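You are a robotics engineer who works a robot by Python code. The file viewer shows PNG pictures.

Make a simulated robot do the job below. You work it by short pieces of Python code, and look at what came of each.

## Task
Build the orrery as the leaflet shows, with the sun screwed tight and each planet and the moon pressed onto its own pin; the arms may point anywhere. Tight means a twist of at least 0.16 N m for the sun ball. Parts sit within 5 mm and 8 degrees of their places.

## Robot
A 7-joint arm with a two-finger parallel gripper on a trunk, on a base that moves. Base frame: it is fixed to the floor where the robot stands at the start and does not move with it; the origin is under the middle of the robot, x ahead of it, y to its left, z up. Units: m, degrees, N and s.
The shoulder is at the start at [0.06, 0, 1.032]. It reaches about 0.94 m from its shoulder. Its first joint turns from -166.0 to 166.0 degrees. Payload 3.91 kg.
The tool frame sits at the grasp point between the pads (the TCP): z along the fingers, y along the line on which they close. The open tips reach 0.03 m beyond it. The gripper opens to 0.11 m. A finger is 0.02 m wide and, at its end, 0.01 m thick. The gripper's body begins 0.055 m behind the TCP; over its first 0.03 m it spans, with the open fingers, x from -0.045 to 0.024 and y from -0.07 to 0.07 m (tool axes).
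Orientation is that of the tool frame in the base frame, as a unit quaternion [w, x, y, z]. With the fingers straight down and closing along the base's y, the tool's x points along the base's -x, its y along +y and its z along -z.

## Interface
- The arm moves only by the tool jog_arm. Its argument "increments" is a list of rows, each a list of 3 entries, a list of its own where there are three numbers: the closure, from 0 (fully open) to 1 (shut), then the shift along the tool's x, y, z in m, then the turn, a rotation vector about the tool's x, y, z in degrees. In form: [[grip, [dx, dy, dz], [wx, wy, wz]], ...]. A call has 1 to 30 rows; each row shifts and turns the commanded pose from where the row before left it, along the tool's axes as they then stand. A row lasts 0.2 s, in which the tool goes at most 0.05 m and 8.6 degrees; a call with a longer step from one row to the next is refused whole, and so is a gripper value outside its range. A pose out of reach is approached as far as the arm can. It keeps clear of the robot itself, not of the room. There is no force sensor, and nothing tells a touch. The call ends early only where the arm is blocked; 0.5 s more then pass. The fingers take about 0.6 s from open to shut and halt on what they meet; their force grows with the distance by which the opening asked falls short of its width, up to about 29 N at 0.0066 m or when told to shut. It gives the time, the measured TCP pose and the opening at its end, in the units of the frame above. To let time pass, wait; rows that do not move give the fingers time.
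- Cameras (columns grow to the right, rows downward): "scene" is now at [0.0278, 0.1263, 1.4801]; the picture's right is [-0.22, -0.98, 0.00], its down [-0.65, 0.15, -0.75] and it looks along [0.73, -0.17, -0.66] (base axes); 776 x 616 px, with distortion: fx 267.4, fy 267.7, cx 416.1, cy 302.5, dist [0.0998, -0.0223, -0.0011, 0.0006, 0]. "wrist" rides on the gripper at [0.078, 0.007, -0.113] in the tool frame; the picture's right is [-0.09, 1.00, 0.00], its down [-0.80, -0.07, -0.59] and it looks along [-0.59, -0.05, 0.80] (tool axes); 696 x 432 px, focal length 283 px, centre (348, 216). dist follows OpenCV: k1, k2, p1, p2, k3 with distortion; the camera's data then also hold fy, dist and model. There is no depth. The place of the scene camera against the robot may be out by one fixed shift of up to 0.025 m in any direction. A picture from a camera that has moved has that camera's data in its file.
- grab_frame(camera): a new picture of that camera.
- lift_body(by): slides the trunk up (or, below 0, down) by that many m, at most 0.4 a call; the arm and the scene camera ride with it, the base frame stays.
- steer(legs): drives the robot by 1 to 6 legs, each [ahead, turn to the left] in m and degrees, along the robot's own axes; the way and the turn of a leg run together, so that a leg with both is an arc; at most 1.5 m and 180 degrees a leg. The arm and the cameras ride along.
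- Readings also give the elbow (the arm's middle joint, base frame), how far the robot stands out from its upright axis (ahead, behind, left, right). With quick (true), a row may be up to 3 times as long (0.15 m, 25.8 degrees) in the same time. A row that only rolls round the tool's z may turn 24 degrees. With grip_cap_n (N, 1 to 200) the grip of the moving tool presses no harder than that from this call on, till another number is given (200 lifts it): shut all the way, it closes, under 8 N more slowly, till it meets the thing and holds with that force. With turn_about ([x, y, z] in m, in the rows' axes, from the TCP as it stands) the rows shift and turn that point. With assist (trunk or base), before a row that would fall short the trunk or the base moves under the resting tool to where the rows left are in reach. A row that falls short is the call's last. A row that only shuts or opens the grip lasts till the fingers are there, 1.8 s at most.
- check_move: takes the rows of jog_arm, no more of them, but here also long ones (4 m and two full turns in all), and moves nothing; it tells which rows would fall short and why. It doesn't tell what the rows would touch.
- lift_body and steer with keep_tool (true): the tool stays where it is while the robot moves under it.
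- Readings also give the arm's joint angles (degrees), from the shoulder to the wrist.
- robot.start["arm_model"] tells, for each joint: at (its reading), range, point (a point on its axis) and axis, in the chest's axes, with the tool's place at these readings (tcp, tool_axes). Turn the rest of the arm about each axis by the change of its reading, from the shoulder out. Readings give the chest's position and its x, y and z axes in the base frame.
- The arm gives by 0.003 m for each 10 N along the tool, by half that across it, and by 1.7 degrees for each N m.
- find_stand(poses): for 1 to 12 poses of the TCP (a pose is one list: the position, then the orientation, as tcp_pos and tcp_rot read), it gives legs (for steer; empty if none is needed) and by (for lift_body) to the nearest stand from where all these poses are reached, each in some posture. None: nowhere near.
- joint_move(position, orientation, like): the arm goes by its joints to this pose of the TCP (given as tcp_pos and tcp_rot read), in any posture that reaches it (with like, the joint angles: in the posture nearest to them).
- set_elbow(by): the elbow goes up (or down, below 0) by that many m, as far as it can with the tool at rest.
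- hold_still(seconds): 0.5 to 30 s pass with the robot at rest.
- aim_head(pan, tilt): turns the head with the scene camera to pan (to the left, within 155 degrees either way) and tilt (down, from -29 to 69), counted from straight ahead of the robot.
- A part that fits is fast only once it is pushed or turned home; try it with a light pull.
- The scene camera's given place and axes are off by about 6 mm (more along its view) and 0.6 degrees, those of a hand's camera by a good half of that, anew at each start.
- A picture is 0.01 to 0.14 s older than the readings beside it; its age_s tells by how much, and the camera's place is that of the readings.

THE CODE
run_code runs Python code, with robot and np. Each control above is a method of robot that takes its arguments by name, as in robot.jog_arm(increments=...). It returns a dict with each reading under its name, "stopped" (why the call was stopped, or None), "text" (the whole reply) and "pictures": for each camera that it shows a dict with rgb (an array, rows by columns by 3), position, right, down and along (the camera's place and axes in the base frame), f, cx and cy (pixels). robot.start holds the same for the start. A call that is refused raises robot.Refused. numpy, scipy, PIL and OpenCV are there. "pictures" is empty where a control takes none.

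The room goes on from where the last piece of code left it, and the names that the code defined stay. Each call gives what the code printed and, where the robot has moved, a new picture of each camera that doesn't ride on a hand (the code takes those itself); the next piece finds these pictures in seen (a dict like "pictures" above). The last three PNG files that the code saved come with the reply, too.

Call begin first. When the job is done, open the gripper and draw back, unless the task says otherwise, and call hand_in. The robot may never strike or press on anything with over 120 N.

Request:
begin()

```text
The code runs in /workdir/runs/start0.
time_s: 0.0
tcp_pos: [0.1878, -0.4019, 1.0843]
tcp_rot: [0.0, 0.0, 1.0, 0.0]
finger_gap: 0.1101
joint angles: [60.0, 7.8, -13.5, 107.4, 2.0, 65.0, -74.2]
elbow: [0.0964, -0.0799, 1.4012]
trunk travel left (down, up): [-0.477, 0.133]
robot x, y, heading: [-0.0054, 0.0009, -0.2]
stands out: [0.25, 0.25, 0.258, 0.471]
chest position: [-0.0011, 0.0001, 1.0322]
chest axes: [[1.0, 0.0, 0.0], [0.0, 1.0, 0.0], [0.0, 0.0, 1.0]]
head pan, tilt: [-12.8, 41.6]
at 0 s; pictures: scene
```

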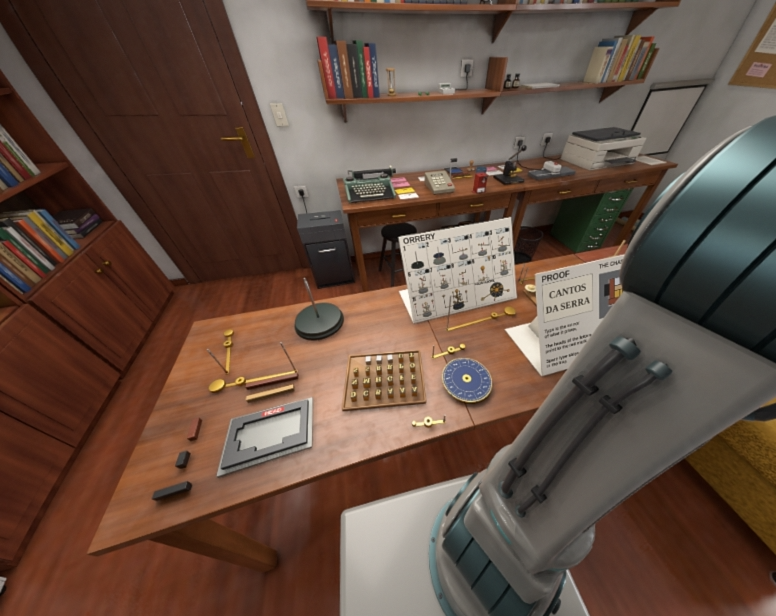

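```python
import pprint
s=robot.start
for k,v in s.items():
    if k=='pictures':
        for c,p in v.items():
            print(c,{a:(b if a!='rgb' else b.shape) for a,b in p.items()})
    else: print(k,v)
from PIL import Image
r=robot.grab_frame(camera='wrist')
print(r['text'])
p=r['pictures']['wrist']
print({a:(b if a!='rgb' else b.shape) for a,b in p.items()})
Image.fromarray(p['rgb']).save('w.png')
im=Image.fromarray(s['pictures']['scene']['rgb'])
im.crop((150,200,640,520)).resize((1470,960),Image.LANCZOS).save('c.png')
```

```text
stopped None
text time_s: 0.0
tcp_pos: [0.1878, -0.4019, 1.0843]
tcp_rot: [0.0, 0.0, 1.0, 0.0]
finger_gap: 0.1101
joint angles: [60.0, 7.8, -13.5, 107.4, 2.0, 65.0, -74.2]
elbow: [0.0964, -0.0799, 1.4012]
trunk travel left (down, up): [-0.477, 0.133]
robot x, y, heading: [-0.0054, 0.0009, -0.2]
stands out: [0.25, 0.25, 0.258, 0.471]
chest position: [-0.0011, 0.0001, 1.0322]
chest axes: [[1.0, 0.0, 0.0], [0.0, 1.0, 0.0], [0.0, 0.0, 1.0]]
head pan, tilt: [-12.8, 41.6]
time_s 0.0
tcp_pos [0.1878, -0.4019, 1.0843]
tcp_rot [0.0, 0.0, 1.0, 0.0]
finger_gap 0.1101
joint angles [60.0, 7.8, -13.5, 107.4, 2.0, 65.0, -74.2]
elbow [0.0964, -0.0799, 1.4012]
trunk travel left (down, up) [-0.477, 0.133]
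robot x, y, heading [-0.0054, 0.0009, -0.2]
stands out [0.25, 0.25, 0.258, 0.471]
chest position [-0.0011, 0.0001, 1.0322]
chest axes [[1.0, 0.0, 0.0], [0.0, 1.0, 0.0], [0.0, 0.0, 1.0]]
head pan, tilt [-12.8, 41.6]
scene {'position': array([0.0278, 0.1263, 1.4801]), 'right': array([-0.2211, -0.9753,  0.    ]), 'down': array([-0.6479,  0.1469, -0.7474]), 'along': array([ 0.7289, -0.1652, -0.6644]), 'f': 267.4, 'cx': 416.1, 'cy': 302.5, 'fy': 267.7, 'dist': array([ 0.0998, -0.0223, -0.0011,  0.0006,  0.    ]), 'model': 'radial', 'age_s': 0.042, 'rgb': (616, 776, 3)}
wrist {'position': array([ 0.1107, -0.3949,  1.1987]), 'right': array([0.0886, 0.9961, 0.0013]), 'down': array([ 0.8006, -0.072 ,  0.5948]), 'along': array([ 0.5926, -0.0516, -0.8039]), 'f': 282.6, 'cx': 348.0, 'cy': 216.0, 'age_s': 0.027, 'rgb': (432, 696, 3)}
arm_model {'at': [59.96, 7.84, -13.48, 107.37, 2.01, 65.02, -74.17], 'range': [[-164.0, 164.0], [-84.0, 118.0], [-147.0, 147.0], [2.0, 147.0], [-164.0, 164.0], [-115.0, 115.0], [-172.0, 172.0]], 'point': [[0.06, 0.0, -0.1599], [0.06, 0.0, 0.0001], [0.0678, -0.0134, 0.113], [0.0965, -0.0807, 0.3715], [0.1299, -0.1934, 0.3585], [0.1887, -0.4009, 0.258], [0.1887, -0.4009, 0.188]], 'axis': [[0.0, 0.0, -1.0], [0.8656, 0.5007, 0.0], [0.0683, -0.118, 0.9907], [0.9574, 0.2869, -0.0318], [0.2473, -0.8721, -0.4222], [0.9621, 0.2728, 0.0], [0.0, 0.0, -1.0]], 'slides': [False, False, False, False, False, False, False], 'tcp': [0.1887, -0.4009, 0.053], 'tool_axes': [[-1.0, 0.0, 0.0], [0.0, 1.0, 0.0], [0.0, 0.0, -1.0]]}
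taken
{'position': array([ 0.1107, -0.3949,  1.1987]), 'right': array([0.0886, 0.9961, 0.0013]), 'down': array([ 0.8006, -0.072 ,  0.5948]), 'along': array([ 0.5926, -0.0516, -0.8039]), 'f': 282.6, 'cx': 348.0, 'cy': 216.0, 'age_s': 0.027, 'rgb': (432, 696, 3)}
at 0 s; pictures: w.png, c.png
```

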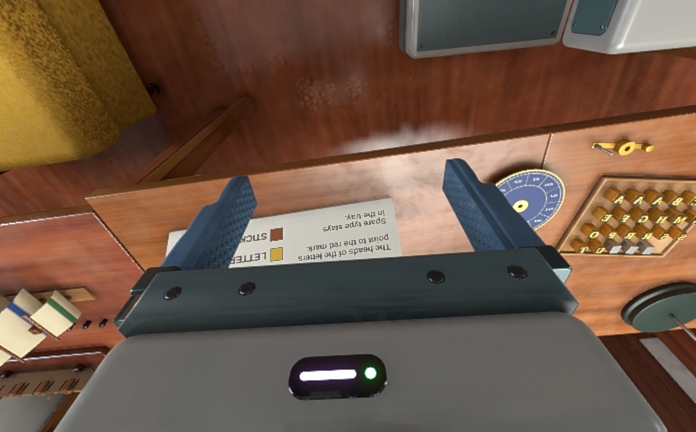

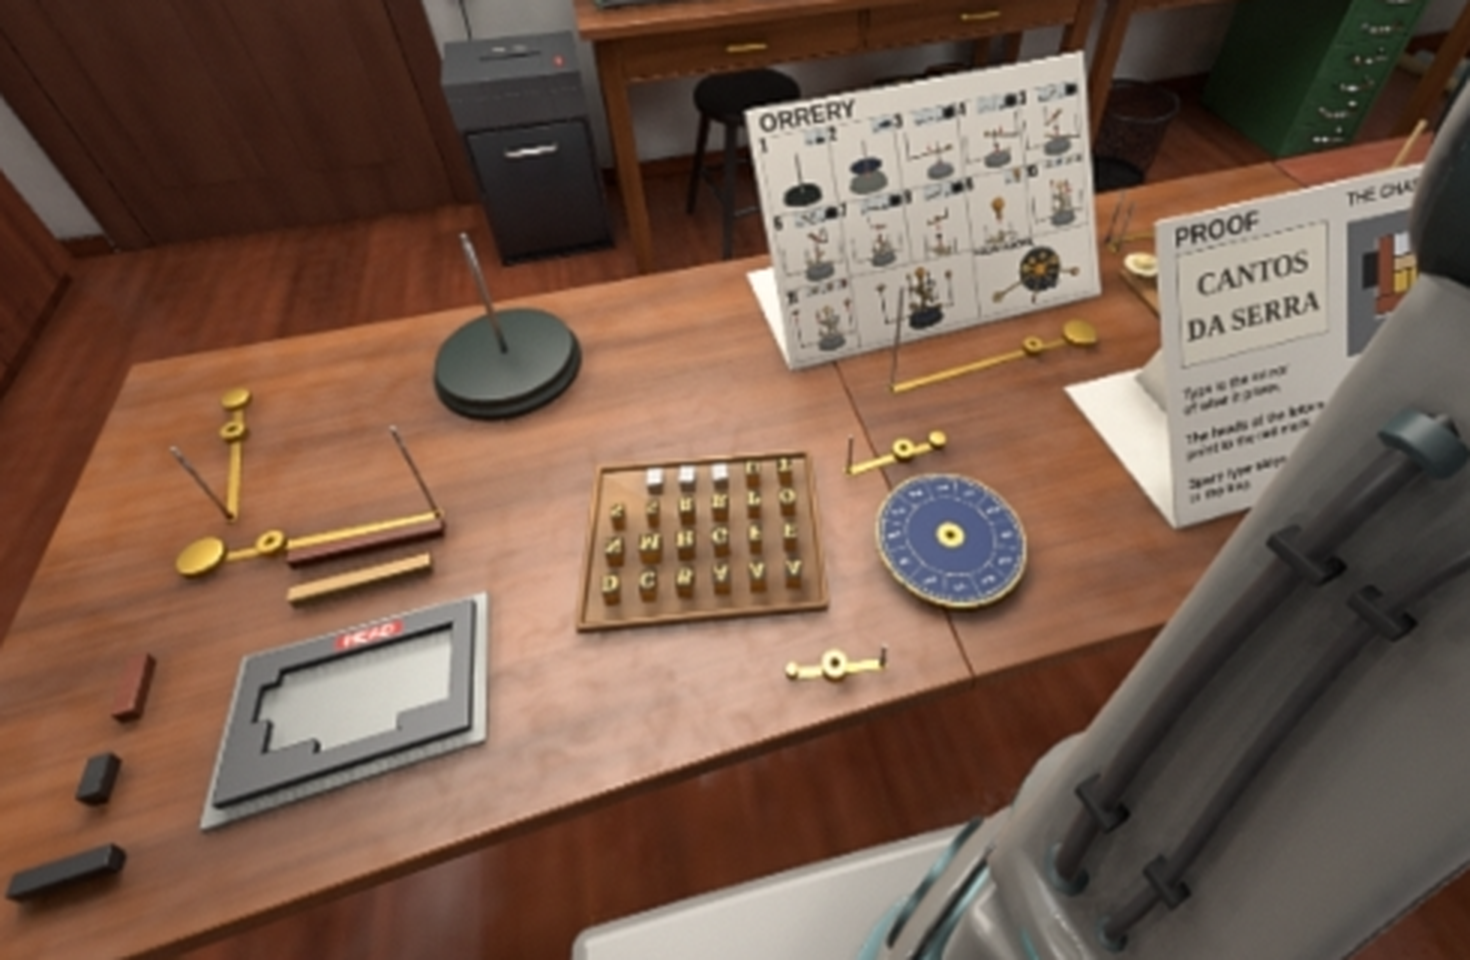

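```python
import cv2, time
from scipy.spatial.transform import Rotation as Rot
np.set_printoptions(precision=4,suppress=True,linewidth=160)
def ray(p,u,v):
    if 'dist' in p and p['dist'] is not None:
        K=np.array([[p['f'],0,p['cx']],[0,p.get('fy',p['f']),p['cy']],[0,0,1]])
        x,y=cv2.undistortPointsIter(np.array([[[u,v]]],float),K,np.array(p['dist']),None,None,(3,50,1e-9))[0,0]
    else:
        x=(u-p['cx'])/p['f'];y=(v-p['cy'])/p['f']
    d=np.array(p['along'])+x*np.array(p['right'])+y*np.array(p['down'])
    return np.array(p['position']),d/np.linalg.norm(d)
def onz(p,u,v,z):
    o,d=ray(p,u,v);return o+d*(z-o[2])/d[2]
def proj(p,X):
    X=np.atleast_2d(np.array(X,float))-np.array(p['position'])
    c=np.stack([X@np.array(p['right']),X@np.array(p['down']),X@np.array(p['along'])],1)
    if 'dist' in p and p['dist'] is not None:
        K=np.array([[p['f'],0,p['cx']],[0,p.get('fy',p['f']),p['cy']],[0,0,1]])
        return cv2.projectPoints(c,np.zeros(3),np.zeros(3),K,np.array(p['dist']))[0][:,0]
    return np.stack([p['cx']+p['f']*c[:,0]/c[:,2],p['cy']+p['f']*c[:,1]/c[:,2]],1)
def tri(obs):
    A=np.zeros((3,3));b=np.zeros(3)
    rs=[ray(*o) for o in obs]
    for o,d in rs:
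        M=np.eye(3)-np.outer(d,d);A+=M;b+=M@o
    X=np.linalg.solve(A,b)
    return X,[float(np.linalg.norm(np.cross(X-o,d))) for o,d in rs]
S0=s['pictures']['scene'];W0=p
print(tri([(S0,467,379),(W0,520,206)]))
print(tri([(S0,428,421.5),(W0,627,148)]))
for n,(u,v) in dict(base=(318,321),dial=(467,379),a1=(428,421.5),a2=(451,349),a3=(494,315),a4=(240,381),a5=(227,343),leafL=(413,322),leafR=(517,298),proofL=(542,375),tFL=(89,554),tBL=(194,322),tF=(474,427),tB=(400,287)).items():
    print(n,onz(S0,u,v,0.75))
```

```text
(array([ 0.4233, -0.1159,  0.787 ]), [0.003020079722111317, 0.0030200797221112503])
(array([0.3307, 0.0256, 0.7812]), [0.004265970761869978, 0.004265970761869801])
base [0.8081 0.3286 0.75  ]
dial [ 0.448  -0.1298  0.75  ]
a1 [0.349  0.0206 0.75  ]
a2 [ 0.5688 -0.1188  0.75  ]
a3 [ 0.691  -0.3333  0.75  ]
a4 [0.6001 0.5378 0.75  ]
a5 [0.7686 0.6158 0.75  ]
leafL [ 0.7228 -0.0191  0.75  ]
leafR [ 0.7637 -0.4676  0.75  ]
proofL [ 0.4143 -0.3597  0.75  ]
tFL [0.2649 0.7096 0.75  ]
tBL [0.9021 0.7528 0.75  ]
tF [ 0.3094 -0.0952  0.75  ]
tB [ 0.9442 -0.0089  0.75  ]
at 0 s; pictures: none, as the robot has not moved
```

```python
def q2R(q): return Rot.from_quat([q[1],q[2],q[3],q[0]]).as_matrix()
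def R2q(R):
    q=Rot.from_matrix(R).as_quat();return [float(q[3]),float(q[0]),float(q[1]),float(q[2])]
R0=np.diag([-1.,1,-1])
def Rz(a): return Rot.from_euler('z',a,degrees=True).as_matrix()
def Ry(a): return Rot.from_euler('y',a,degrees=True).as_matrix()
def Rx(a): return Rot.from_euler('x',a,degrees=True).as_matrix()
def ori(yaw=0,pitch=0,roll=0):
    # yaw: heading the camera looks to; pitch: fingers lean toward that heading
    return Rz(yaw)@Ry(-pitch)@Rx(roll)@R0
class St: pass
st=St(); st.p=np.array(s['tcp_pos']); st.R=q2R(s['tcp_rot']); st.g=0.0; st.last=s
def upd(r,sync=False):
    st.last=r; st.mp=np.array(r['tcp_pos']); st.mR=q2R(r['tcp_rot'])
    if sync: st.p=st.mp.copy(); st.R=st.mR.copy()
    return r
upd(s)
def rows_to(p0,Ra,p1,Rb,g,step=0.04,astep=7):
    rv=Rot.from_matrix(Ra.T@Rb).as_rotvec()
    n=max(1,int(np.ceil(max(np.linalg.norm(p1-p0)/step,np.degrees(np.linalg.norm(rv))/astep)-1e-9)))
    rows=[];R=Ra.copy()
    for i in range(n):
        rows.append([float(g),(R.T@(p1-p0)/n).tolist(),np.degrees(rv/n).tolist()])
        R=R@Rot.from_rotvec(rv/n).as_matrix()
    return rows
def show(r=None):
    r=r or st.last
    e=Rot.from_matrix(st.mR@st.R.T).as_rotvec(degrees=True)
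    print('t',r['time_s'],'tcp',st.mp,'err mm',np.round((st.mp-st.p)*1e3,1),'rot err',np.round(e,2),'gap',r['finger_gap'],'q',r['joint angles'],'stop',r['stopped'])
def go(p=None,R=None,g=None,step=0.04,astep=7,quiet=False,**kw):
    p=st.p.copy() if p is None else np.array(p,float); R=st.R.copy() if R is None else R
    if g is not None: st.g=g
    rows=rows_to(st.p,st.R,p,R,st.g,step,astep)
    for i in range(0,len(rows),30):
        r=robot.jog_arm(increments=rows[i:i+30],**kw); upd(r)
        if r['stopped']:
            print('STOPPED',r['text']); upd(r,True); return r
    st.p=p;st.R=R
    if not quiet: show(r)
    return r
def chk(p,R):
    r=robot.check_move(increments=rows_to(st.p,st.R,np.array(p,float),R,st.g,0.3,40)); print(r['text']); return r
pics={}
def snap(name,cam='wrist',save=True,scale=2,flip=True):
    r=robot.grab_frame(camera=cam); p=r['pictures'][cam]; p['tcp']=st.mp.copy(); p['tR']=st.mR.copy(); pics[name]=p
    if save:
        im=Image.fromarray(p['rgb'])
        im=im.resize((im.width*scale,im.height*scale),Image.LANCZOS)
        im.save(name+'.png')
    return p
def crop(p,box,name,scale=4,rot=0):
    if isinstance(p,str): p=pics[p]
    im=Image.fromarray(p['rgb']).crop(box)
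    im=im.resize((int(im.width*scale),int(im.height*scale)),Image.BICUBIC)
    if rot: im=im.rotate(rot,expand=True)
    im.save(name+'.png')
chk([0.3,-0.35,1.25],ori(0,0))
r=go([0.25,-0.38,1.22],ori(0,0))
print(r['text']); print(r['pictures'].keys())
r=go([0.55,-0.35,1.22],ori(0,15))
snap('w1')
```

```text
every row is in reach
t 1.3 tcp [ 0.251  -0.379   1.2213] err mm [1.  1.  1.3] rot err [0.   0.11 0.  ] gap 0.1101 q [53.8, 5.3, -10.4, 87.8, 0.9, 87.0, -64.2] stop None
time_s: 1.3
tcp_pos: [0.251, -0.379, 1.2213]
tcp_rot: [-0.001, 0.0, 1.0, 0.0]
finger_gap: 0.1101
joint angles: [53.8, 5.3, -10.4, 87.8, 0.9, 87.0, -64.2]
elbow: [0.0965, -0.0607, 1.4076]
joints allow a turn about the tool's z of: [240.0, -110.0]
trunk travel left (down, up): [-0.477, 0.133]
robot x, y, heading: [-0.0054, 0.0009, -0.2]
stands out: [0.303, 0.25, 0.258, 0.449]
chest position: [-0.0011, 0.0001, 1.0321]
chest axes: [[1.0, 0.0, 0.0], [0.0, 1.0, 0.0001], [0.0, -0.0001, 1.0]]
head pan, tilt: [-12.8, 41.6]
dict_keys([])
t 3.4 tcp [ 0.5505 -0.3505  1.221 ] err mm [ 0.5 -0.5  1. ] rot err [ 0.14  0.07 -0.21] gap 0.1101 q [37.6, 28.7, -1.8, 55.7, 10.3, 84.0, -38.9] stop None
at 3 s; pictures: scene, w1.png
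```

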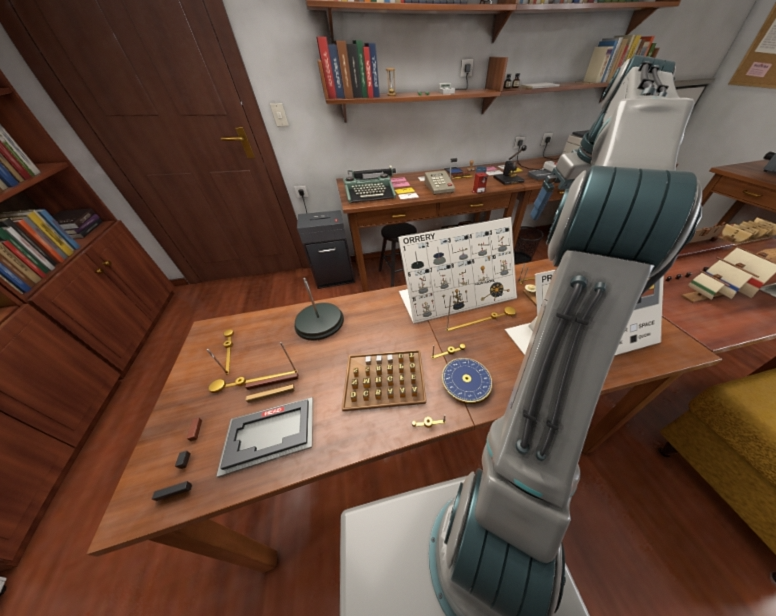

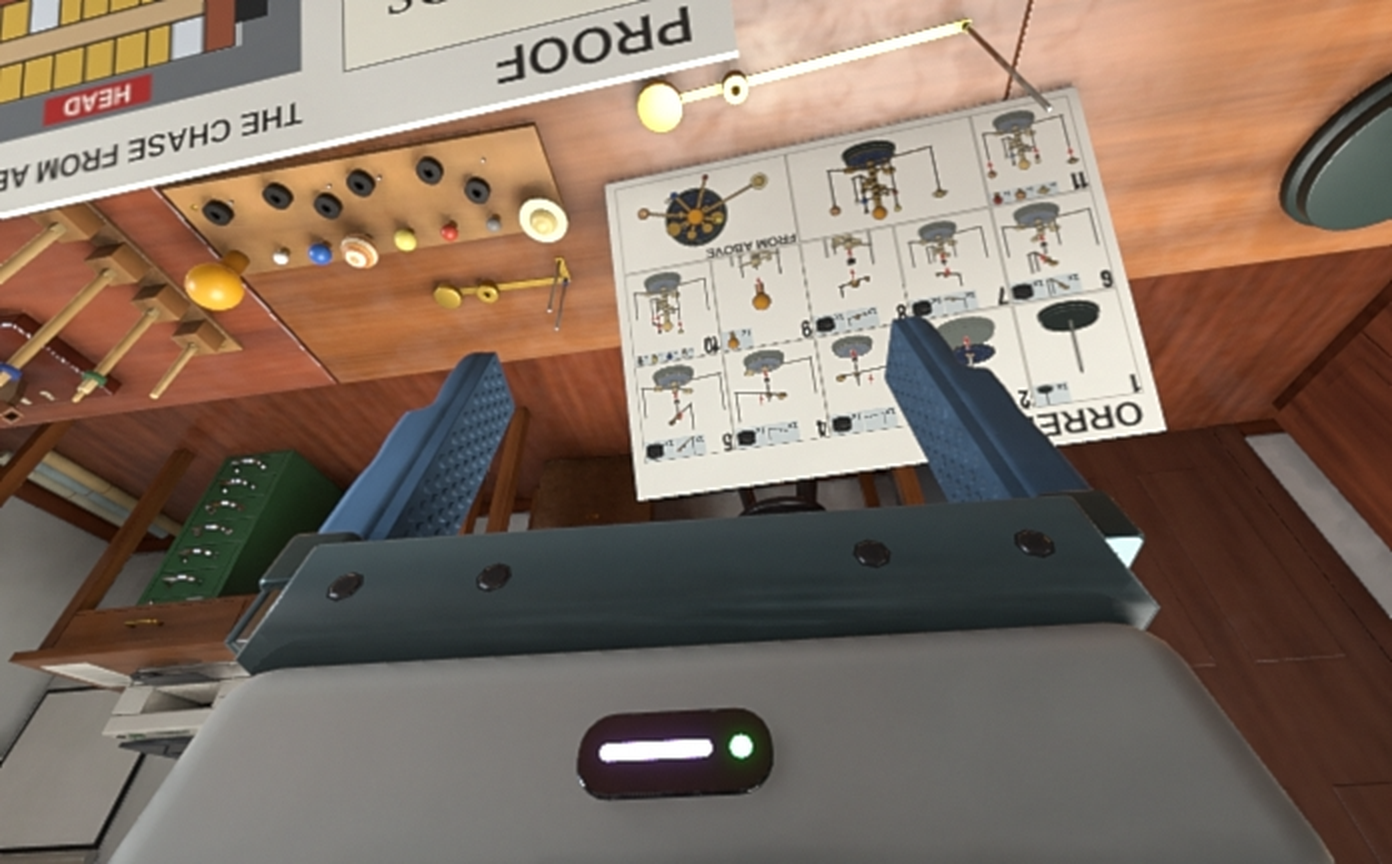

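```python
W1=pics['w1']
for n,a,b in [('TL',(399,236.5),(1166/2,430/2)),('TR',(511,218),(638/2,499/2)),('BL',(413.5,322),(1074/2,88/2)),('BR',(517,298),(606/2,184/2)),('hub3',(494,315),(735/2,88/2)),('a3pin',(448,330),(966/2,25/2)),('a3pintop',(450.5,297),(1050/2,108/2)),('proofTL',(535.5,273),(738/2,53/2))]:
    print(n,tri([(S0,*a),(W1,*b)]))
for n,(u,v) in dict(sun=(235,262),sp1=(218,212),sp6=(477,190),sat=(543,220),hubE=(487,292),trayc=(535,123)).items(): print(n,onz(W1,u/2,v/2,0.79))
```

```text
TL (array([0.8263, 0.0016, 1.0466]), [0.006328332201532744, 0.006328332201532991])
TR (array([ 0.8801, -0.4258,  1.0412]), [0.004771203473001295, 0.004771203473001636])
BL (array([ 0.6781, -0.017 ,  0.7849]), [0.008997649391285507, 0.008997649391285506])
BR (array([ 0.7147, -0.4354,  0.7924]), [0.0060158242878499205, 0.006015824287849742])
hub3 (array([ 0.6454, -0.3099,  0.7917]), [0.007459889078349436, 0.007459889078349437])
a3pin (array([ 0.6192, -0.1259,  0.7838]), [0.005722541495167644, 0.005722541495167556])
a3pintop (array([ 0.6212, -0.1212,  0.9345]), [0.004938257305361964, 0.0049382573053619715])
proofTL (array([ 0.5358, -0.3224,  1.0512]), [0.007127305169493501, 0.007127305169493345])
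sun [ 0.7547 -0.8424  0.79  ]
sp1 [ 0.7005 -0.8185  0.79  ]
sp6 [ 0.7041 -0.562   0.79  ]
sat [ 0.7408 -0.5093  0.79  ]
hubE [ 0.8197 -0.5969  0.79  ]
trayc [ 0.6504 -0.4888  0.79  ]
at 3 s; pictures: none, as the robot has not moved
```

```python
CAM=st.mR.T@(np.array(W1['position'])-st.mp); print(CAM)
def tcp_for_cam(c,R): return np.array(c)-R@CAM
R=ori(-5,42)
go([0.6,-0.19,1.2],R)
t=tcp_for_cam([0.56,-0.17,1.06],R);print(t)
go(t,R)
p=snap('w2',save=False)
crop(p,(0,0,696,300),'w2',2.3,180)
```

```text
[ 0.0779  0.0078 -0.113 ]
t 4.8 tcp [ 0.601  -0.1905  1.1997] err mm [ 1.  -0.5 -0.3] rot err [-0.26  0.13 -0.38] gap 0.1101 q [27.3, 8.4, 4.1, 95.8, 19.1, 37.0, -29.5] stop None
[ 0.6923 -0.1894  1.0282]
t 6.2 tcp [ 0.6932 -0.189   1.0286] err mm [0.9 0.4 0.4] rot err [-0.01  0.38 -0.04] gap 0.1101 q [25.3, 29.0, 7.7, 95.1, 21.6, 16.5, -33.4] stop None
at 6 s; pictures: scene, w2.png
```

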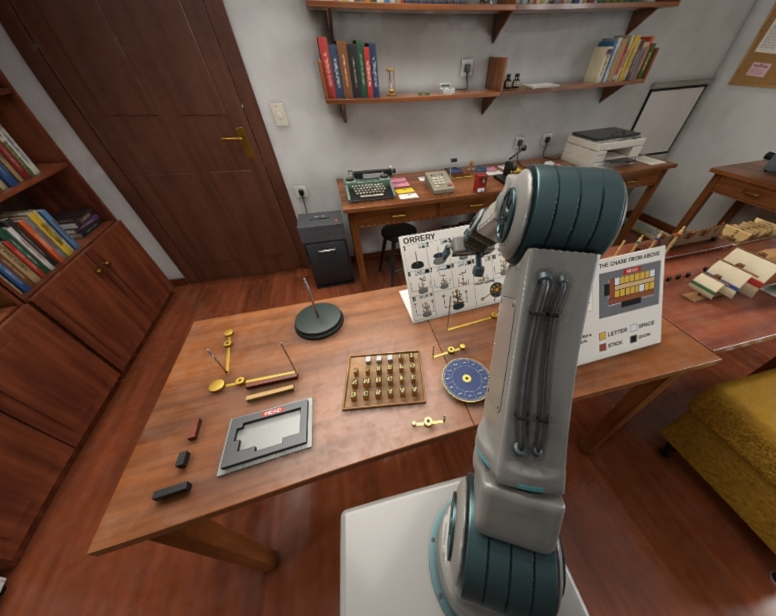

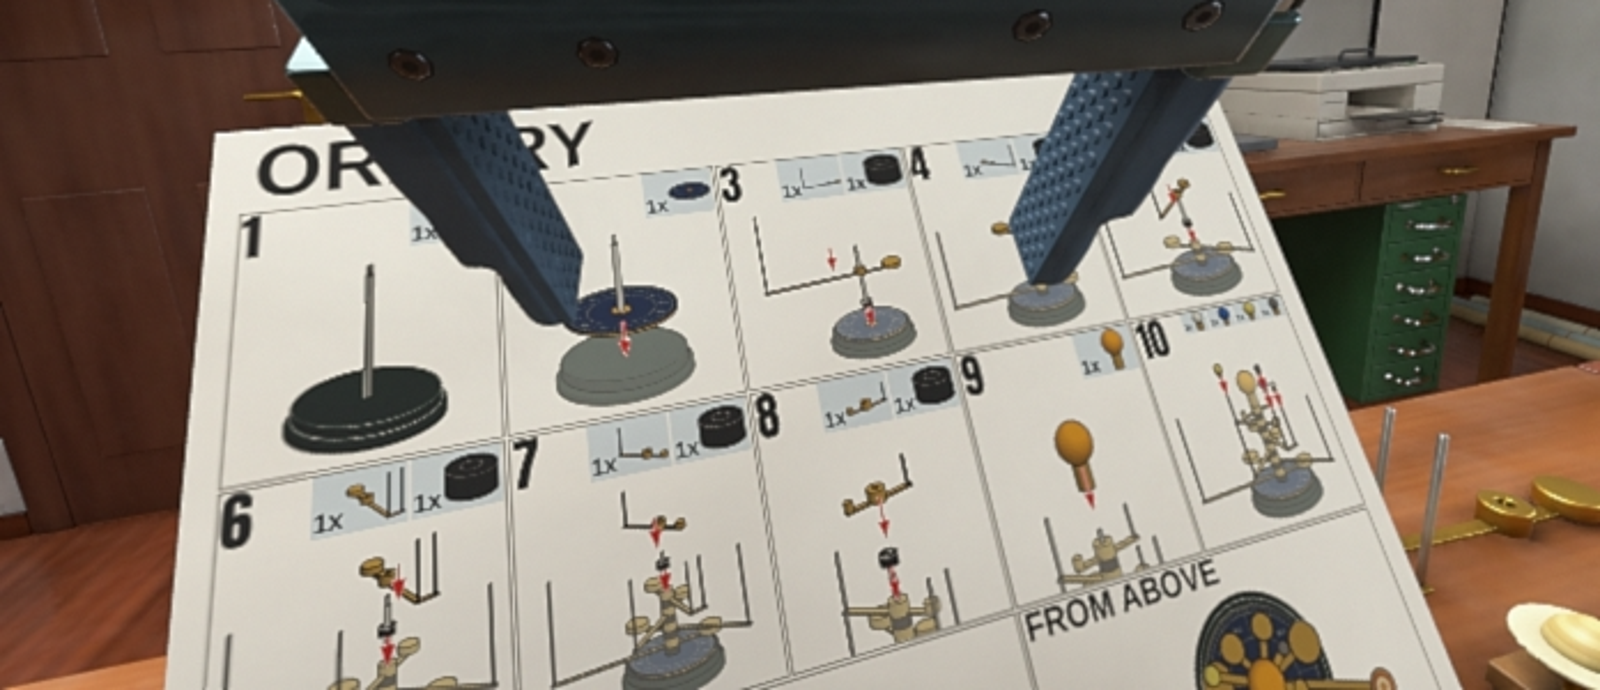

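```python
def unrot(u,v,box,scale): return box[2]-u/scale, box[3]-v/scale
b=(0,0,696,300)
TL,e=tri([(W1,1166/2,430/2),(pics['w2'],*unrot(216,133,b,2.3))]);print(TL,e)
R=ori(-5,28)
t=tcp_for_cam([0.55,-0.17,1.05],R);print(t)
go(t,R)
p=snap('w3',save=False)
crop(p,(0,0,696,300),'w3',2.3,180)
```

```text
[ 0.8126 -0.0074  1.0486] [0.0011911221303956543, 0.00119112213039547]
[ 0.6707 -0.1884  0.9868]
t 7.0 tcp [ 0.6707 -0.1883  0.9889] err mm [-0.   0.1  2.1] rot err [ 0.22 -0.05 -0.14] gap 0.1101 q [18.2, 32.3, -1.5, 91.5, 15.4, 30.0, -25.8] stop None
at 7 s; pictures: scene, w3.png
```

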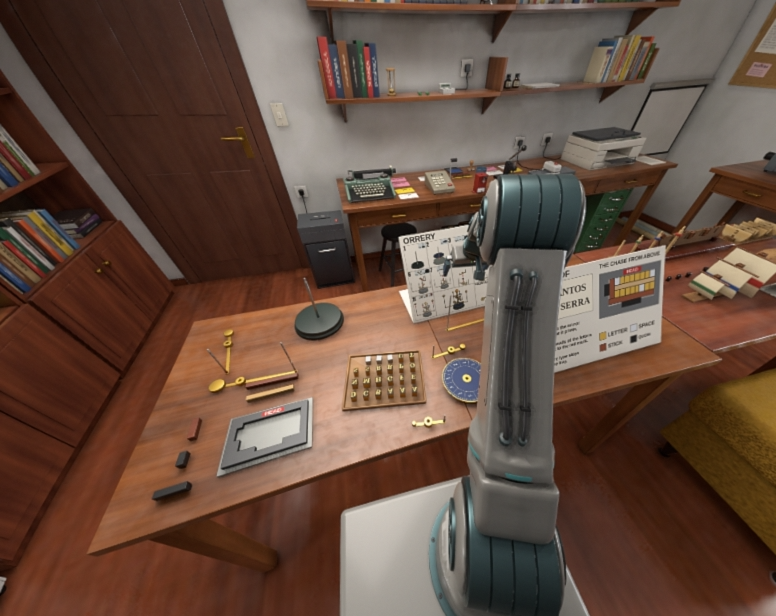

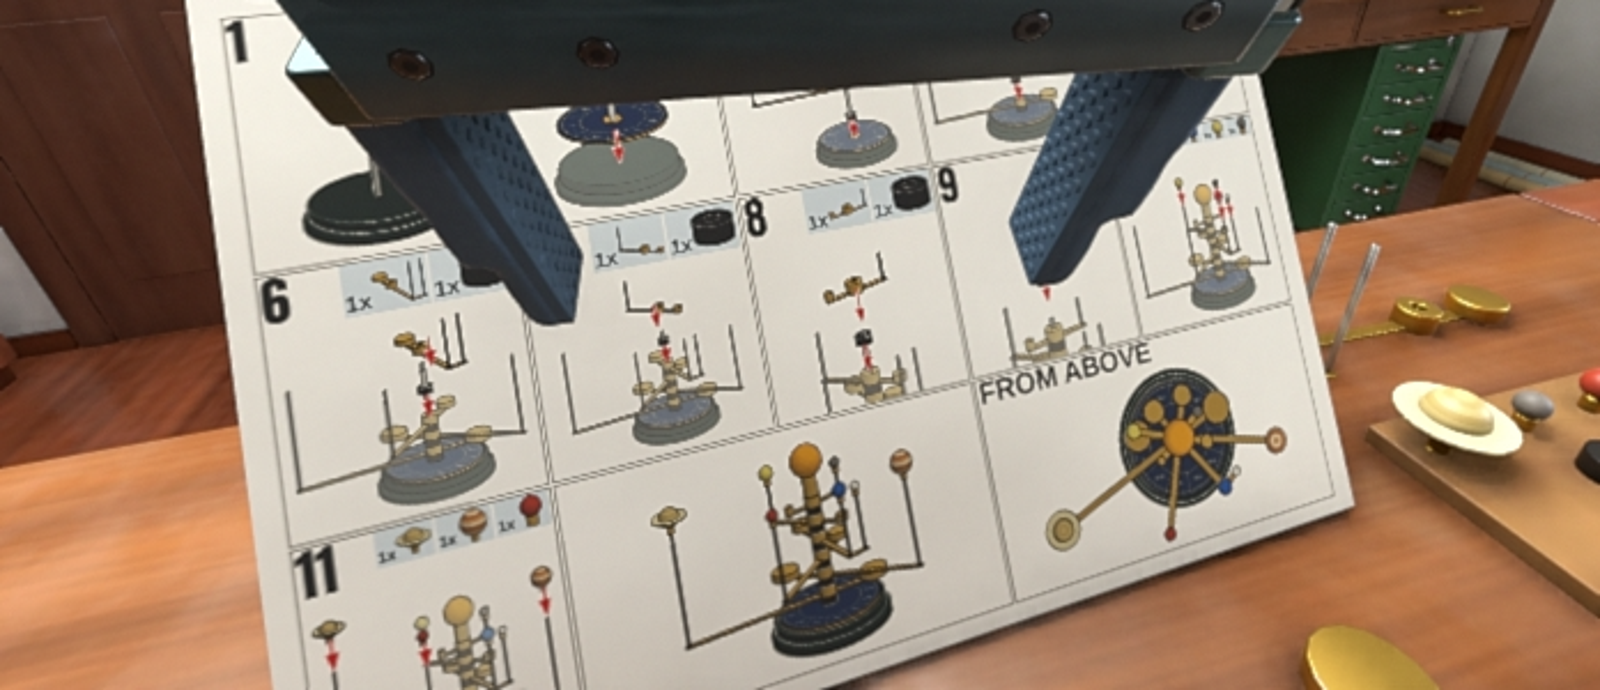

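```python
BR,e=tri([(W1,606/2,184/2),(pics['w3'],*unrot(1353,507,b,2.3))]);print(BR,e)
M,e=tri([(pics['w2'],*unrot(220,490,b,2.3)),(pics['w3'],*unrot(255,277,b,2.3)),(W1,1134/2,286/2)]);print(M,e)
M2,e=tri([(pics['w2'],*unrot(1365,509,b,2.3)),(pics['w3'],*unrot(1291,304,b,2.3)),(W1,626/2,273/2)]);print(M2,e)
P=np.array([TL,BR,M,M2]);c0=P.mean(0);nL=np.linalg.svd(P-c0)[2][2];nL*=np.sign(nL[2]);print(nL,(P-c0)@nL)
eu=np.cross([0,0,1],nL);eu/=np.linalg.norm(eu);ev=np.cross(eu,nL);print(eu,ev,(BR-TL)@eu,(BR-TL)@ev)
def rect(p,O,eu,ev,u0,u1,v0,v1,res,name=None):
    if isinstance(p,str): p=pics[p]
    U,V=np.meshgrid(np.arange(u0,u1,res),np.arange(v0,v1,res))
    X=np.array(O)+U[...,None]*np.array(eu)+V[...,None]*np.array(ev)
    uv=proj(p,X.reshape(-1,3)).reshape(*U.shape,2).astype(np.float32)
    im=cv2.remap(p['rgb'],uv[...,0],uv[...,1],cv2.INTER_CUBIC)
    if name: Image.fromarray(im).save(name+'.png')
    return im
def tipclear(t,R):
    pts=[t+R@np.array(a) for a in [(.01,.065,.03),(-.01,.065,.03),(.01,-.065,.03),(-.01,-.065,.03),(-.045,.07,-.055),(-.045,-.07,-.055)]]
    return min((q-c0)@nL for q in pts)
R=ori(-5,35)
t=tcp_for_cam([0.66,-0.33,1.16],R);print(t,tipclear(t,R))
```

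```text
[ 0.7113 -0.4397  0.787 ] [0.000703223217391228, 0.0007032232173912092]
[ 0.7562 -0.0182  0.9465] [0.0026322667761836467, 0.004147383781461215, 0.006342872144015412]
[ 0.7552 -0.424   0.87  ] [0.0007185417024038446, 0.0006422120935245264, 0.00010689464093452543]
[-0.87   -0.0894  0.4849] [-0.0003 -0.0003  0.0003  0.0003]
[ 0.1022 -0.9948  0.    ] [-0.4824 -0.0495 -0.8746] 0.4197284849496648 0.2990779015134004
[ 0.7875 -0.349   1.1122] 0.04128370266335413
at 7 s; pictures: none, as the robot has not moved
```

```python
go([0.69,-0.19,1.12],ori(-5,28),quiet=True)
R=ori(-5,30)
t=tcp_for_cam([0.645,-0.325,1.115],R);print(t,tipclear(t,R))
go(t+[0,0,0.04],R,quiet=True)
go(t,R)
p=snap('w4',save=False)
rect(p,TL,eu,ev,0.16,0.43,0.02,0.22,0.0002,'r4')
R=ori(-5,18)
t=tcp_for_cam([0.635,-0.30,1.06],R);print(t,tipclear(t,R))
```

```text
[ 0.7678 -0.3436  1.0561] 0.031174203104382545
t 10.8 tcp [ 0.7671 -0.342   1.056 ] err mm [-0.7  1.6 -0.1] rot err [0.11 0.06 0.16] gap 0.1101 q [27.8, 57.5, -3.9, 33.9, 17.2, 61.9, -28.7] stop None
[ 0.7429 -0.3173  0.9766] 0.013962125027577469
at 11 s; pictures: scene, r4.png
```

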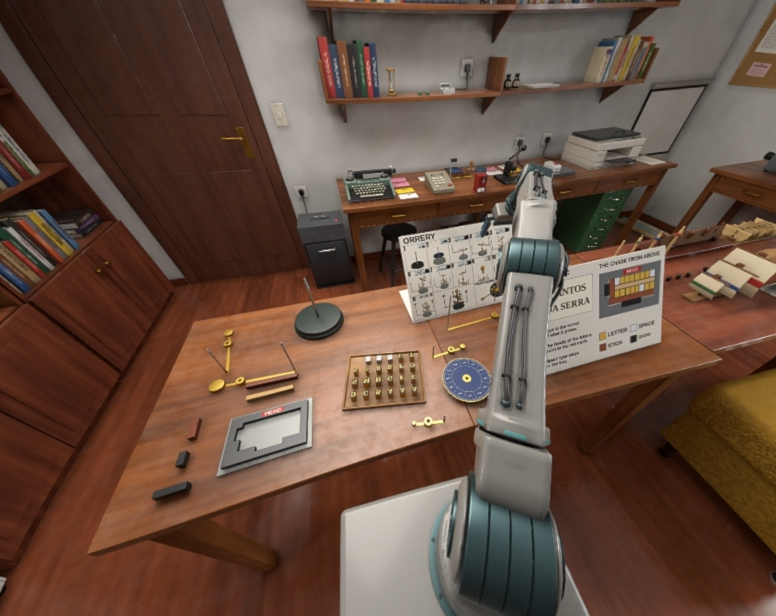

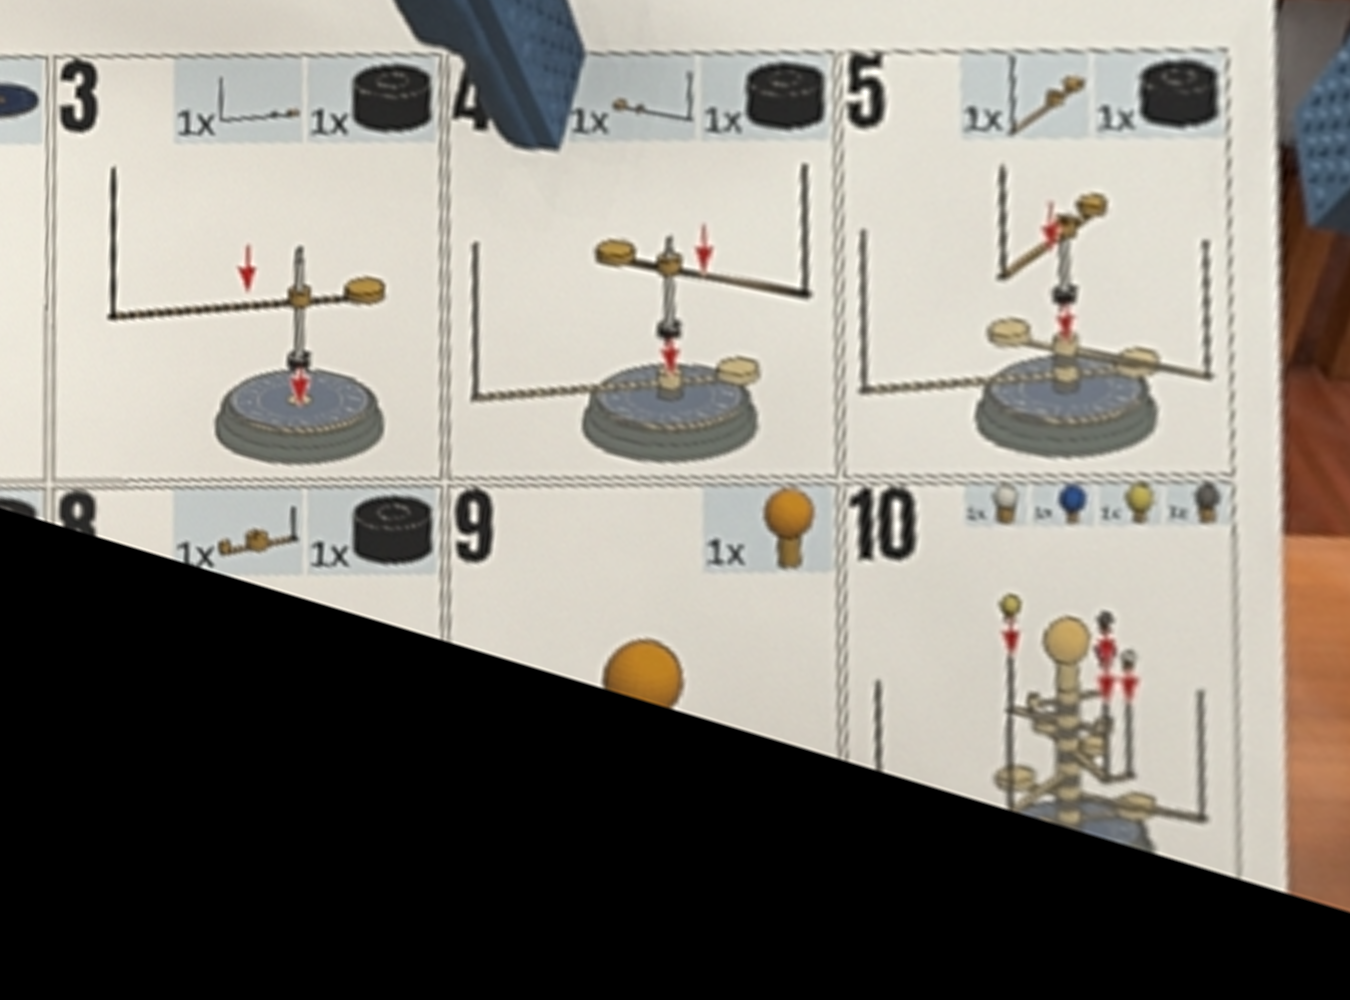

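```python
go([0.70,-0.22,1.08],ori(-5,22),quiet=True)
R=ori(-5,12)
t=tcp_for_cam([0.59,-0.21,1.05],R);print(t,tipclear(t,R))
go(t,R)
p=snap('w5',save=False)
rect(p,TL,eu,ev,0.0,0.26,0.11,0.30,0.0002,'r5')
rect(p,TL,eu,ev,0.16,0.42,0.11,0.30,0.0002,'r6')
```

```text
[ 0.6887 -0.2265  0.9557] 0.044401096961578415
t 13.5 tcp [ 0.6889 -0.2226  0.9548] err mm [ 0.2  3.9 -0.9] rot err [-0.27  0.07 -0.1 ] gap 0.1101 q [16.4, 45.1, -7.1, 71.0, 10.3, 53.0, -21.4] stop None
at 13 s; pictures: scene, r5.png, r6.png
```

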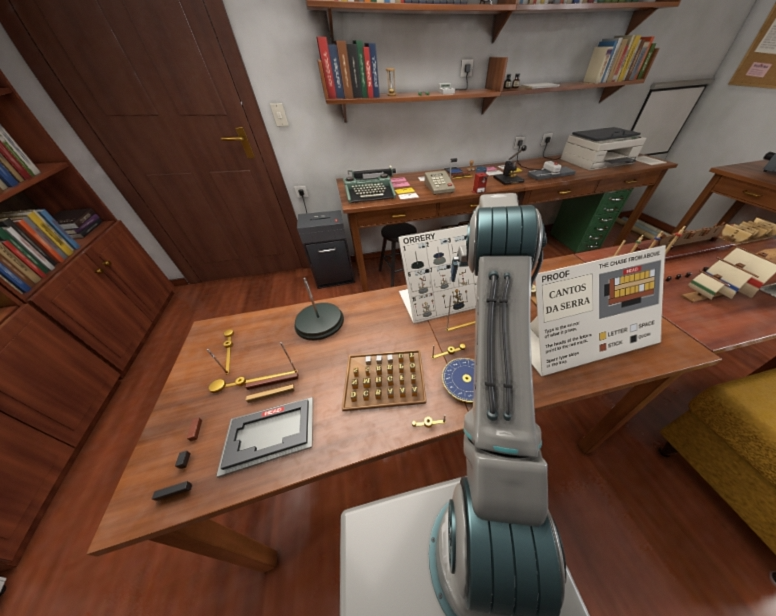

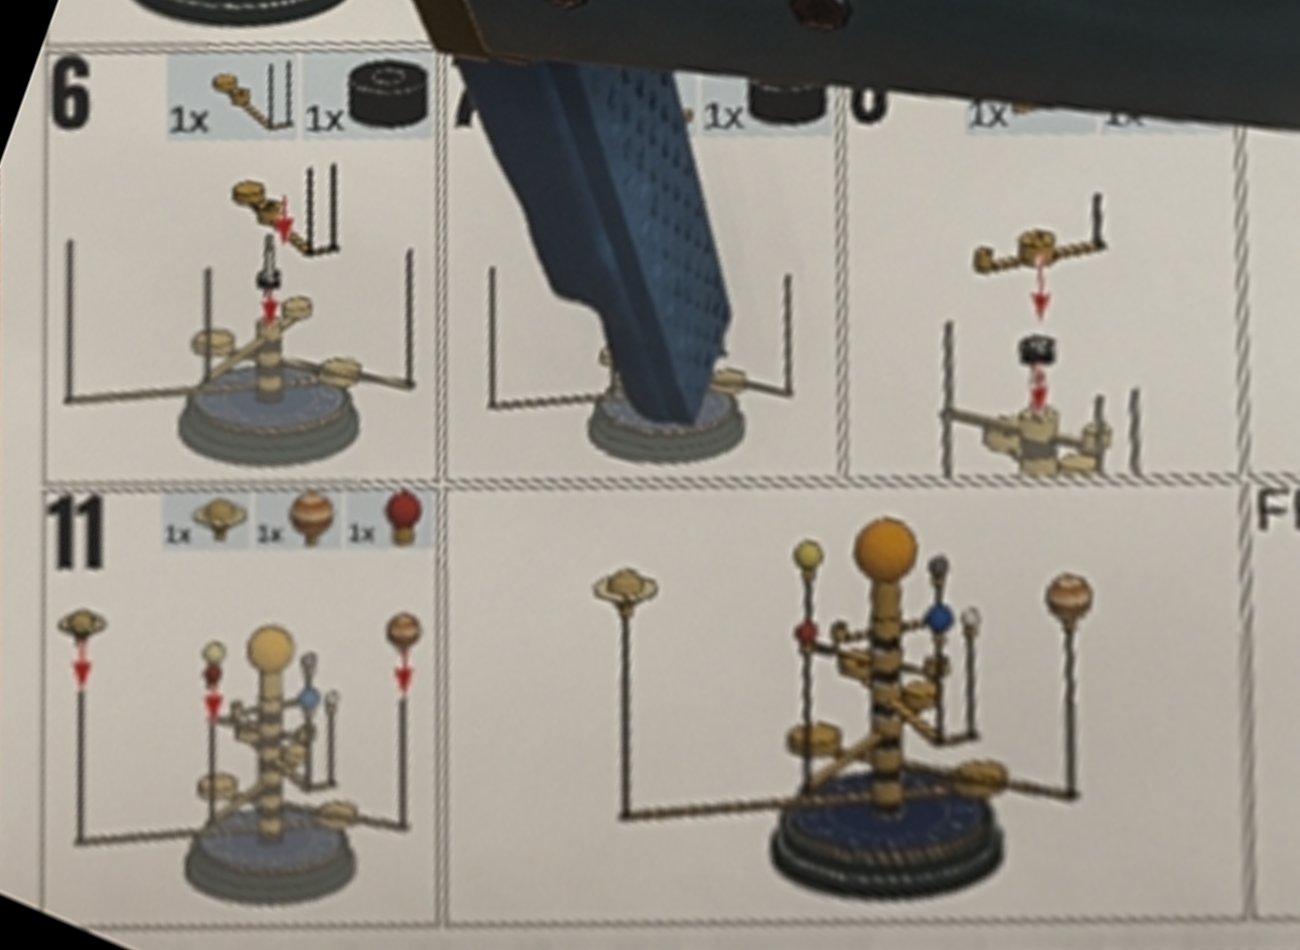

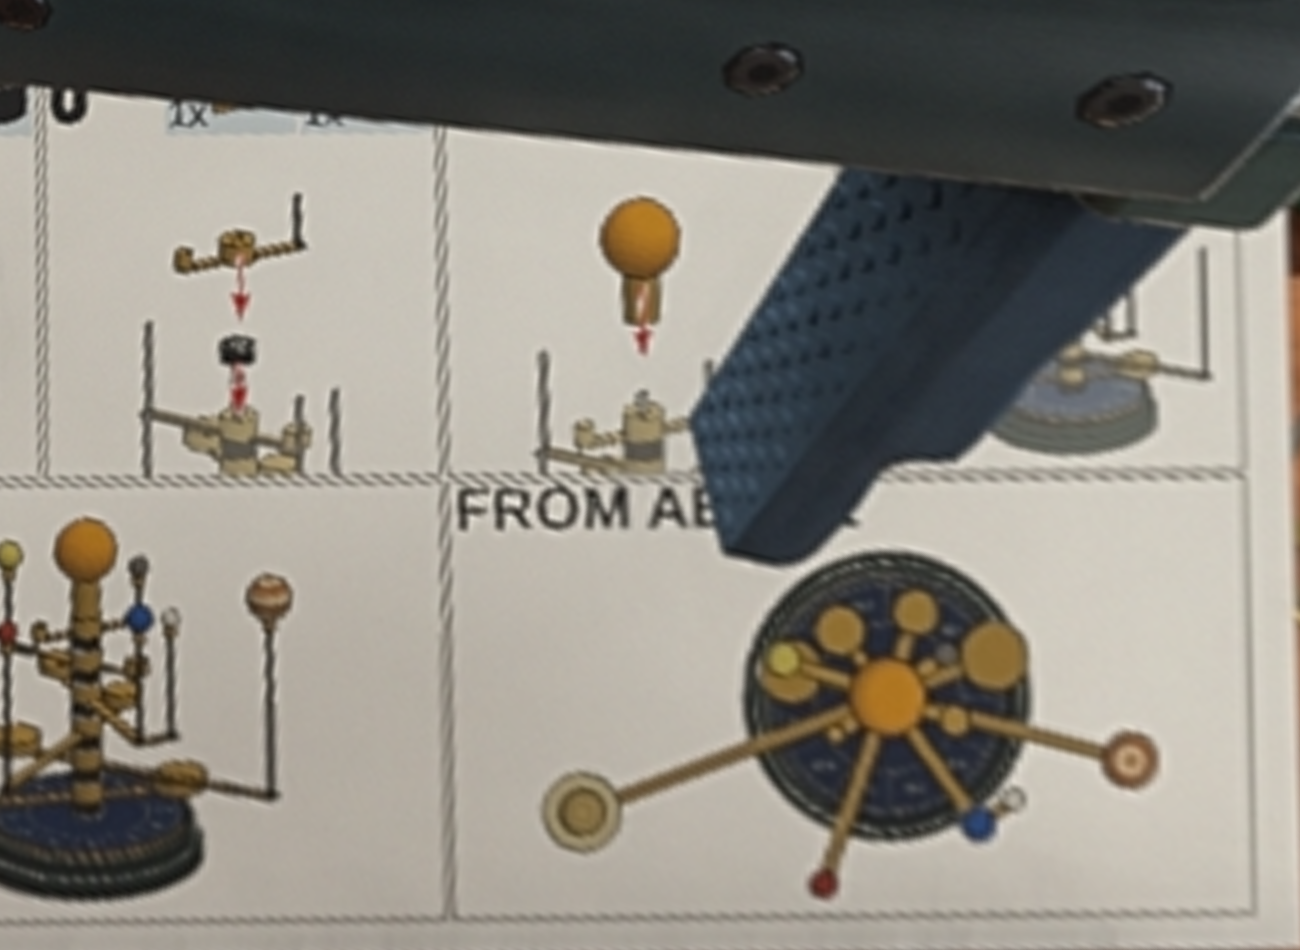

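```python
print(st.last['text'])
go([0.62,-0.15,1.1],ori(0,0))
for i in range(3):
    r=upd(robot.jog_arm(increments=[[0,[0,0,0],[0,0,0]]]));show()
for i in range(3):
    go([0.55,-0.15,1.1],ori(0,0))
    go([0.62,-0.15,1.1],ori(0,0))
r=upd(robot.hold_still(seconds=1));show();print(r['text'])
```

```text
time_s: 13.5
tcp_pos: [0.6889, -0.2226, 0.9548]
tcp_rot: [0.104, 0.044, 0.994, -0.007]
finger_gap: 0.1101
joint angles: [16.4, 45.1, -7.1, 71.0, 10.3, 53.0, -21.4]
elbow: [0.339, -0.0888, 1.2744]
joints allow a turn about the tool's z of: [220.0, -180.0]
trunk travel left (down, up): [-0.477, 0.133]
robot x, y, heading: [-0.0054, 0.0009, -0.2]
stands out: [0.722, 0.25, 0.258, 0.294]
chest position: [-0.0013, 0.0003, 1.032]
chest axes: [[1.0, 0.0, 0.0002], [0.0, 1.0, -0.0002], [-0.0002, 0.0002, 1.0]]
head pan, tilt: [-12.8, 41.6]
t 15.0 tcp [ 0.6202 -0.1478  1.1004] err mm [0.2 2.2 0.4] rot err [ 0.   -0.11  0.  ] gap 0.1101 q [9.8, 31.2, -8.1, 70.3, 4.2, 78.6, -17.6] stop None
t 15.3 tcp [ 0.6199 -0.1479  1.1003] err mm [-0.1  2.1  0.3] rot err [0. 0. 0.] gap 0.1101 q [9.9, 31.3, -8.1, 70.2, 4.2, 78.7, -17.6] stop None
t 15.6 tcp [ 0.6198 -0.1479  1.1003] err mm [-0.2  2.1  0.3] rot err [0. 0. 0.] gap 0.1101 q [9.9, 31.3, -8.1, 70.2, 4.2, 78.7, -17.6] stop None
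t 15.9 tcp [ 0.6198 -0.1478  1.1003] err mm [-0.2  2.2  0.3] rot err [0. 0. 0.] gap 0.1101 q [9.9, 31.3, -8.1, 70.2, 4.2, 78.7, -17.6] stop None
t 16.8 tcp [ 0.5504 -0.1475  1.1007] err mm [0.4 2.5 0.7] rot err [ 0.   -0.23  0.  ] gap 0.1101 q [10.2, 20.1, -8.6, 87.7, 3.1, 72.2, -19.3] stop None
t 17.6 tcp [ 0.6214 -0.1458  1.0979] err mm [ 1.4  4.2 -2.1] rot err [-0.11  0.11  0.  ] gap 0.1101 q [9.9, 31.5, -7.8, 70.2, 4.1, 78.6, -17.3] stop None
t 18.4 tcp [ 0.5503 -0.1487  1.1008] err mm [0.3 1.3 0.8] rot err [-0.11 -0.11  0.  ] gap 0.1101 q [10.5, 20.4, -8.4, 87.4, 3.1, 72.2, -19.3] stop None
t 19.3 tcp [ 0.621  -0.148   1.0993] err mm [ 1.   2.  -0.7] rot err [-0.11  0.11  0.  ] gap 0.1101 q [10.1, 31.5, -7.6, 70.2, 4.0, 78.7, -17.4] stop None
t 20.1 tcp [ 0.5504 -0.149   1.0997] err mm [ 0.4  1.  -0.3] rot err [-0.11 -0.11 -0.11] gap 0.1101 q [10.7, 20.5, -8.2, 87.2, 3.0, 72.3, -19.3] stop None
t 21.0 tcp [ 0.6222 -0.1484  1.101 ] err mm [2.2 1.6 1. ] rot err [0. 0. 0.] gap 0.1101 q [10.3, 31.7, -7.4, 69.6, 3.9, 78.9, -17.3] stop None
t 22.0 tcp [ 0.622  -0.1488  1.101 ] err mm [2.  1.2 1. ] rot err [0. 0. 0.] gap 0.1101 q [10.3, 31.6, -7.4, 69.7, 3.9, 78.8, -17.4] stop None
time_s: 22.0
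tcp_pos: [0.622, -0.1488, 1.101]
tcp_rot: [0.0, 0.0, 1.0, 0.0]
finger_gap: 0.1101
joint angles: [10.3, 31.6, -7.4, 69.7, 3.9, 78.8, -17.4]
elbow: [0.2872, -0.0479, 1.3377]
trunk travel left (down, up): [-0.477, 0.133]
robot x, y, heading: [-0.0054, 0.0009, -0.2]
stands out: [0.671, 0.25, 0.258, 0.258]
chest position: [-0.001, 0.0002, 1.032]
chest axes: [[1.0, 0.0, -0.0001], [0.0, 1.0, 0.0], [0.0001, 0.0, 1.0]]
head pan, tilt: [-12.8, 41.6]
at 22 s; pictures: scene
```

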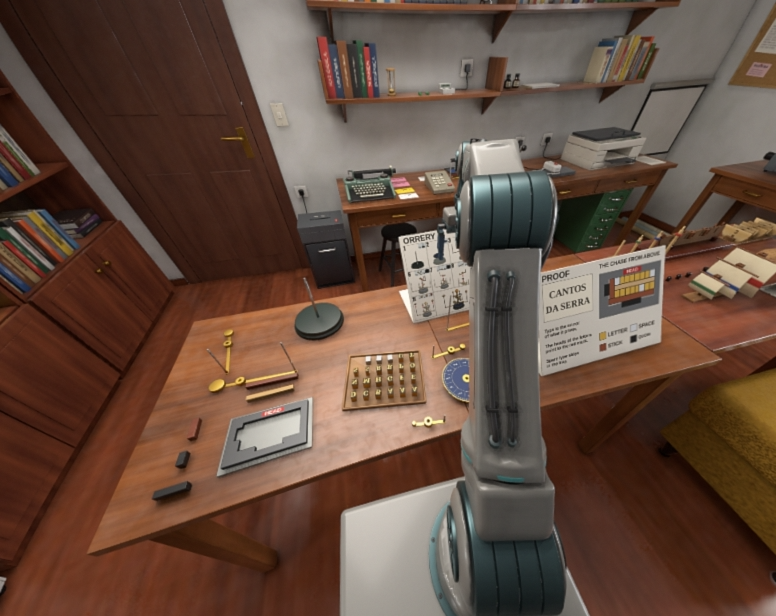

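```python
P0=np.array([0.47,-0.08,0.97]);Ra=ori(0,-15)
go([0.47,-0.08,1.08],Ra,quiet=True)
go(P0,Ra)
ref=snap('t0')
def gray(p): return cv2.cvtColor(p['rgb'],cv2.COLOR_RGB2GRAY).astype(np.float32)
def shift(a,b,box):
    x0,y0,x1,y1=box
    A=gray(a)[y0:y1,x0:x1];B=gray(b)[y0:y1,x0:x1]
    W=np.eye(2,3,dtype=np.float32)
    cc,W=cv2.findTransformECC(A,B,W,cv2.MOTION_TRANSLATION,(3,100,1e-6),None,3)
    return W[:,2]
for d in [(.04,0,0),(-.04,0,0),(0,.04,0),(0,-.04,0),(0,0,.04),(0,0,.04),(0,0,.04),(.003,0,0),(-.003,0,0),(0,.003,0),(0,-.003,0)]:
    go(P0+d,quiet=True);go(P0,quiet=True)
    p=snap('t',save=False)
    sh=shift(ref,p,(200,10,500,150))
    upd(robot.hold_still(seconds=1));p2=snap('t',save=False)
    print(d,np.round((st.mp-P0)*1e3,1),sh,shift(ref,p2,(200,10,500,150)),st.last['joint angles'])
```

```text
t 24.5 tcp [ 0.4714 -0.0797  0.9706] err mm [1.4 0.3 0.6] rot err [-0.11 -0.05  0.01] gap 0.1101 q [4.1, 22.8, -6.8, 108.0, -0.3, 64.1, -10.6] stop None
(0.04, 0, 0) [ 1.3  2.2 -0.6] [-1.5695 -0.6446] [-1.6833 -0.1462] [4.1, 22.7, -6.6, 108.1, -0.3, 64.0, -10.4]
(-0.04, 0, 0) [2.7 1.4 2.2] [-0.5014 -0.199 ] [-0.7111 -0.3144] [4.2, 22.6, -6.6, 107.9, -0.3, 64.3, -10.4]
(0, 0.04, 0) [1.4 3.  1.8] [-1.4183  0.3509] [-1.7782  0.4704] [4.1, 22.5, -6.5, 108.0, -0.3, 64.2, -10.3]
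(0, -0.04, 0) [ 0.8 -0.9  1.2] [1.4886 0.1626] [1.2903 0.03  ] [4.5, 22.7, -6.5, 108.0, -0.4, 64.2, -10.6]
(0, 0, 0.04) [4.4 2.2 0.9] [-1.1738 -2.2644] [-1.2514 -2.768 ] [4.3, 23.1, -6.4, 107.7, -0.4, 64.1, -10.3]
(0, 0, 0.04) [1.9 3.  0.9] [-1.7737  1.0242] [-1.7957  0.8169] [4.3, 22.6, -6.3, 108.2, -0.4, 64.0, -10.2]
(0, 0, 0.04) [1.2 1.5 0. ] [-1.4401  1.2637] [-1.2343  1.3223] [4.4, 22.5, -6.3, 108.3, -0.5, 64.0, -10.3]
(0.003, 0, 0) [0.  1.3 1.1] [-0.2832  0.8019] [-0.4358  2.0695] [4.5, 22.5, -6.3, 108.4, -0.5, 63.9, -10.4]
(-0.003, 0, 0) [-0.5  1.3  0.6] [-0.5084  0.8903] [-0.5037  1.5442] [4.5, 22.5, -6.3, 108.3, -0.5, 64.1, -10.3]
(0, 0.003, 0) [0.4 1.7 0.6] [-1.1749  1.2777] [-1.2685  1.367 ] [4.4, 22.5, -6.2, 108.3, -0.5, 64.0, -10.3]
(0, -0.003, 0) [1.2 1.8 1.2] [-0.4508  0.9123] [-0.6242  0.6148] [4.5, 22.6, -6.2, 108.1, -0.5, 64.0, -10.3]
at 48 s; pictures: scene, t0.png
```

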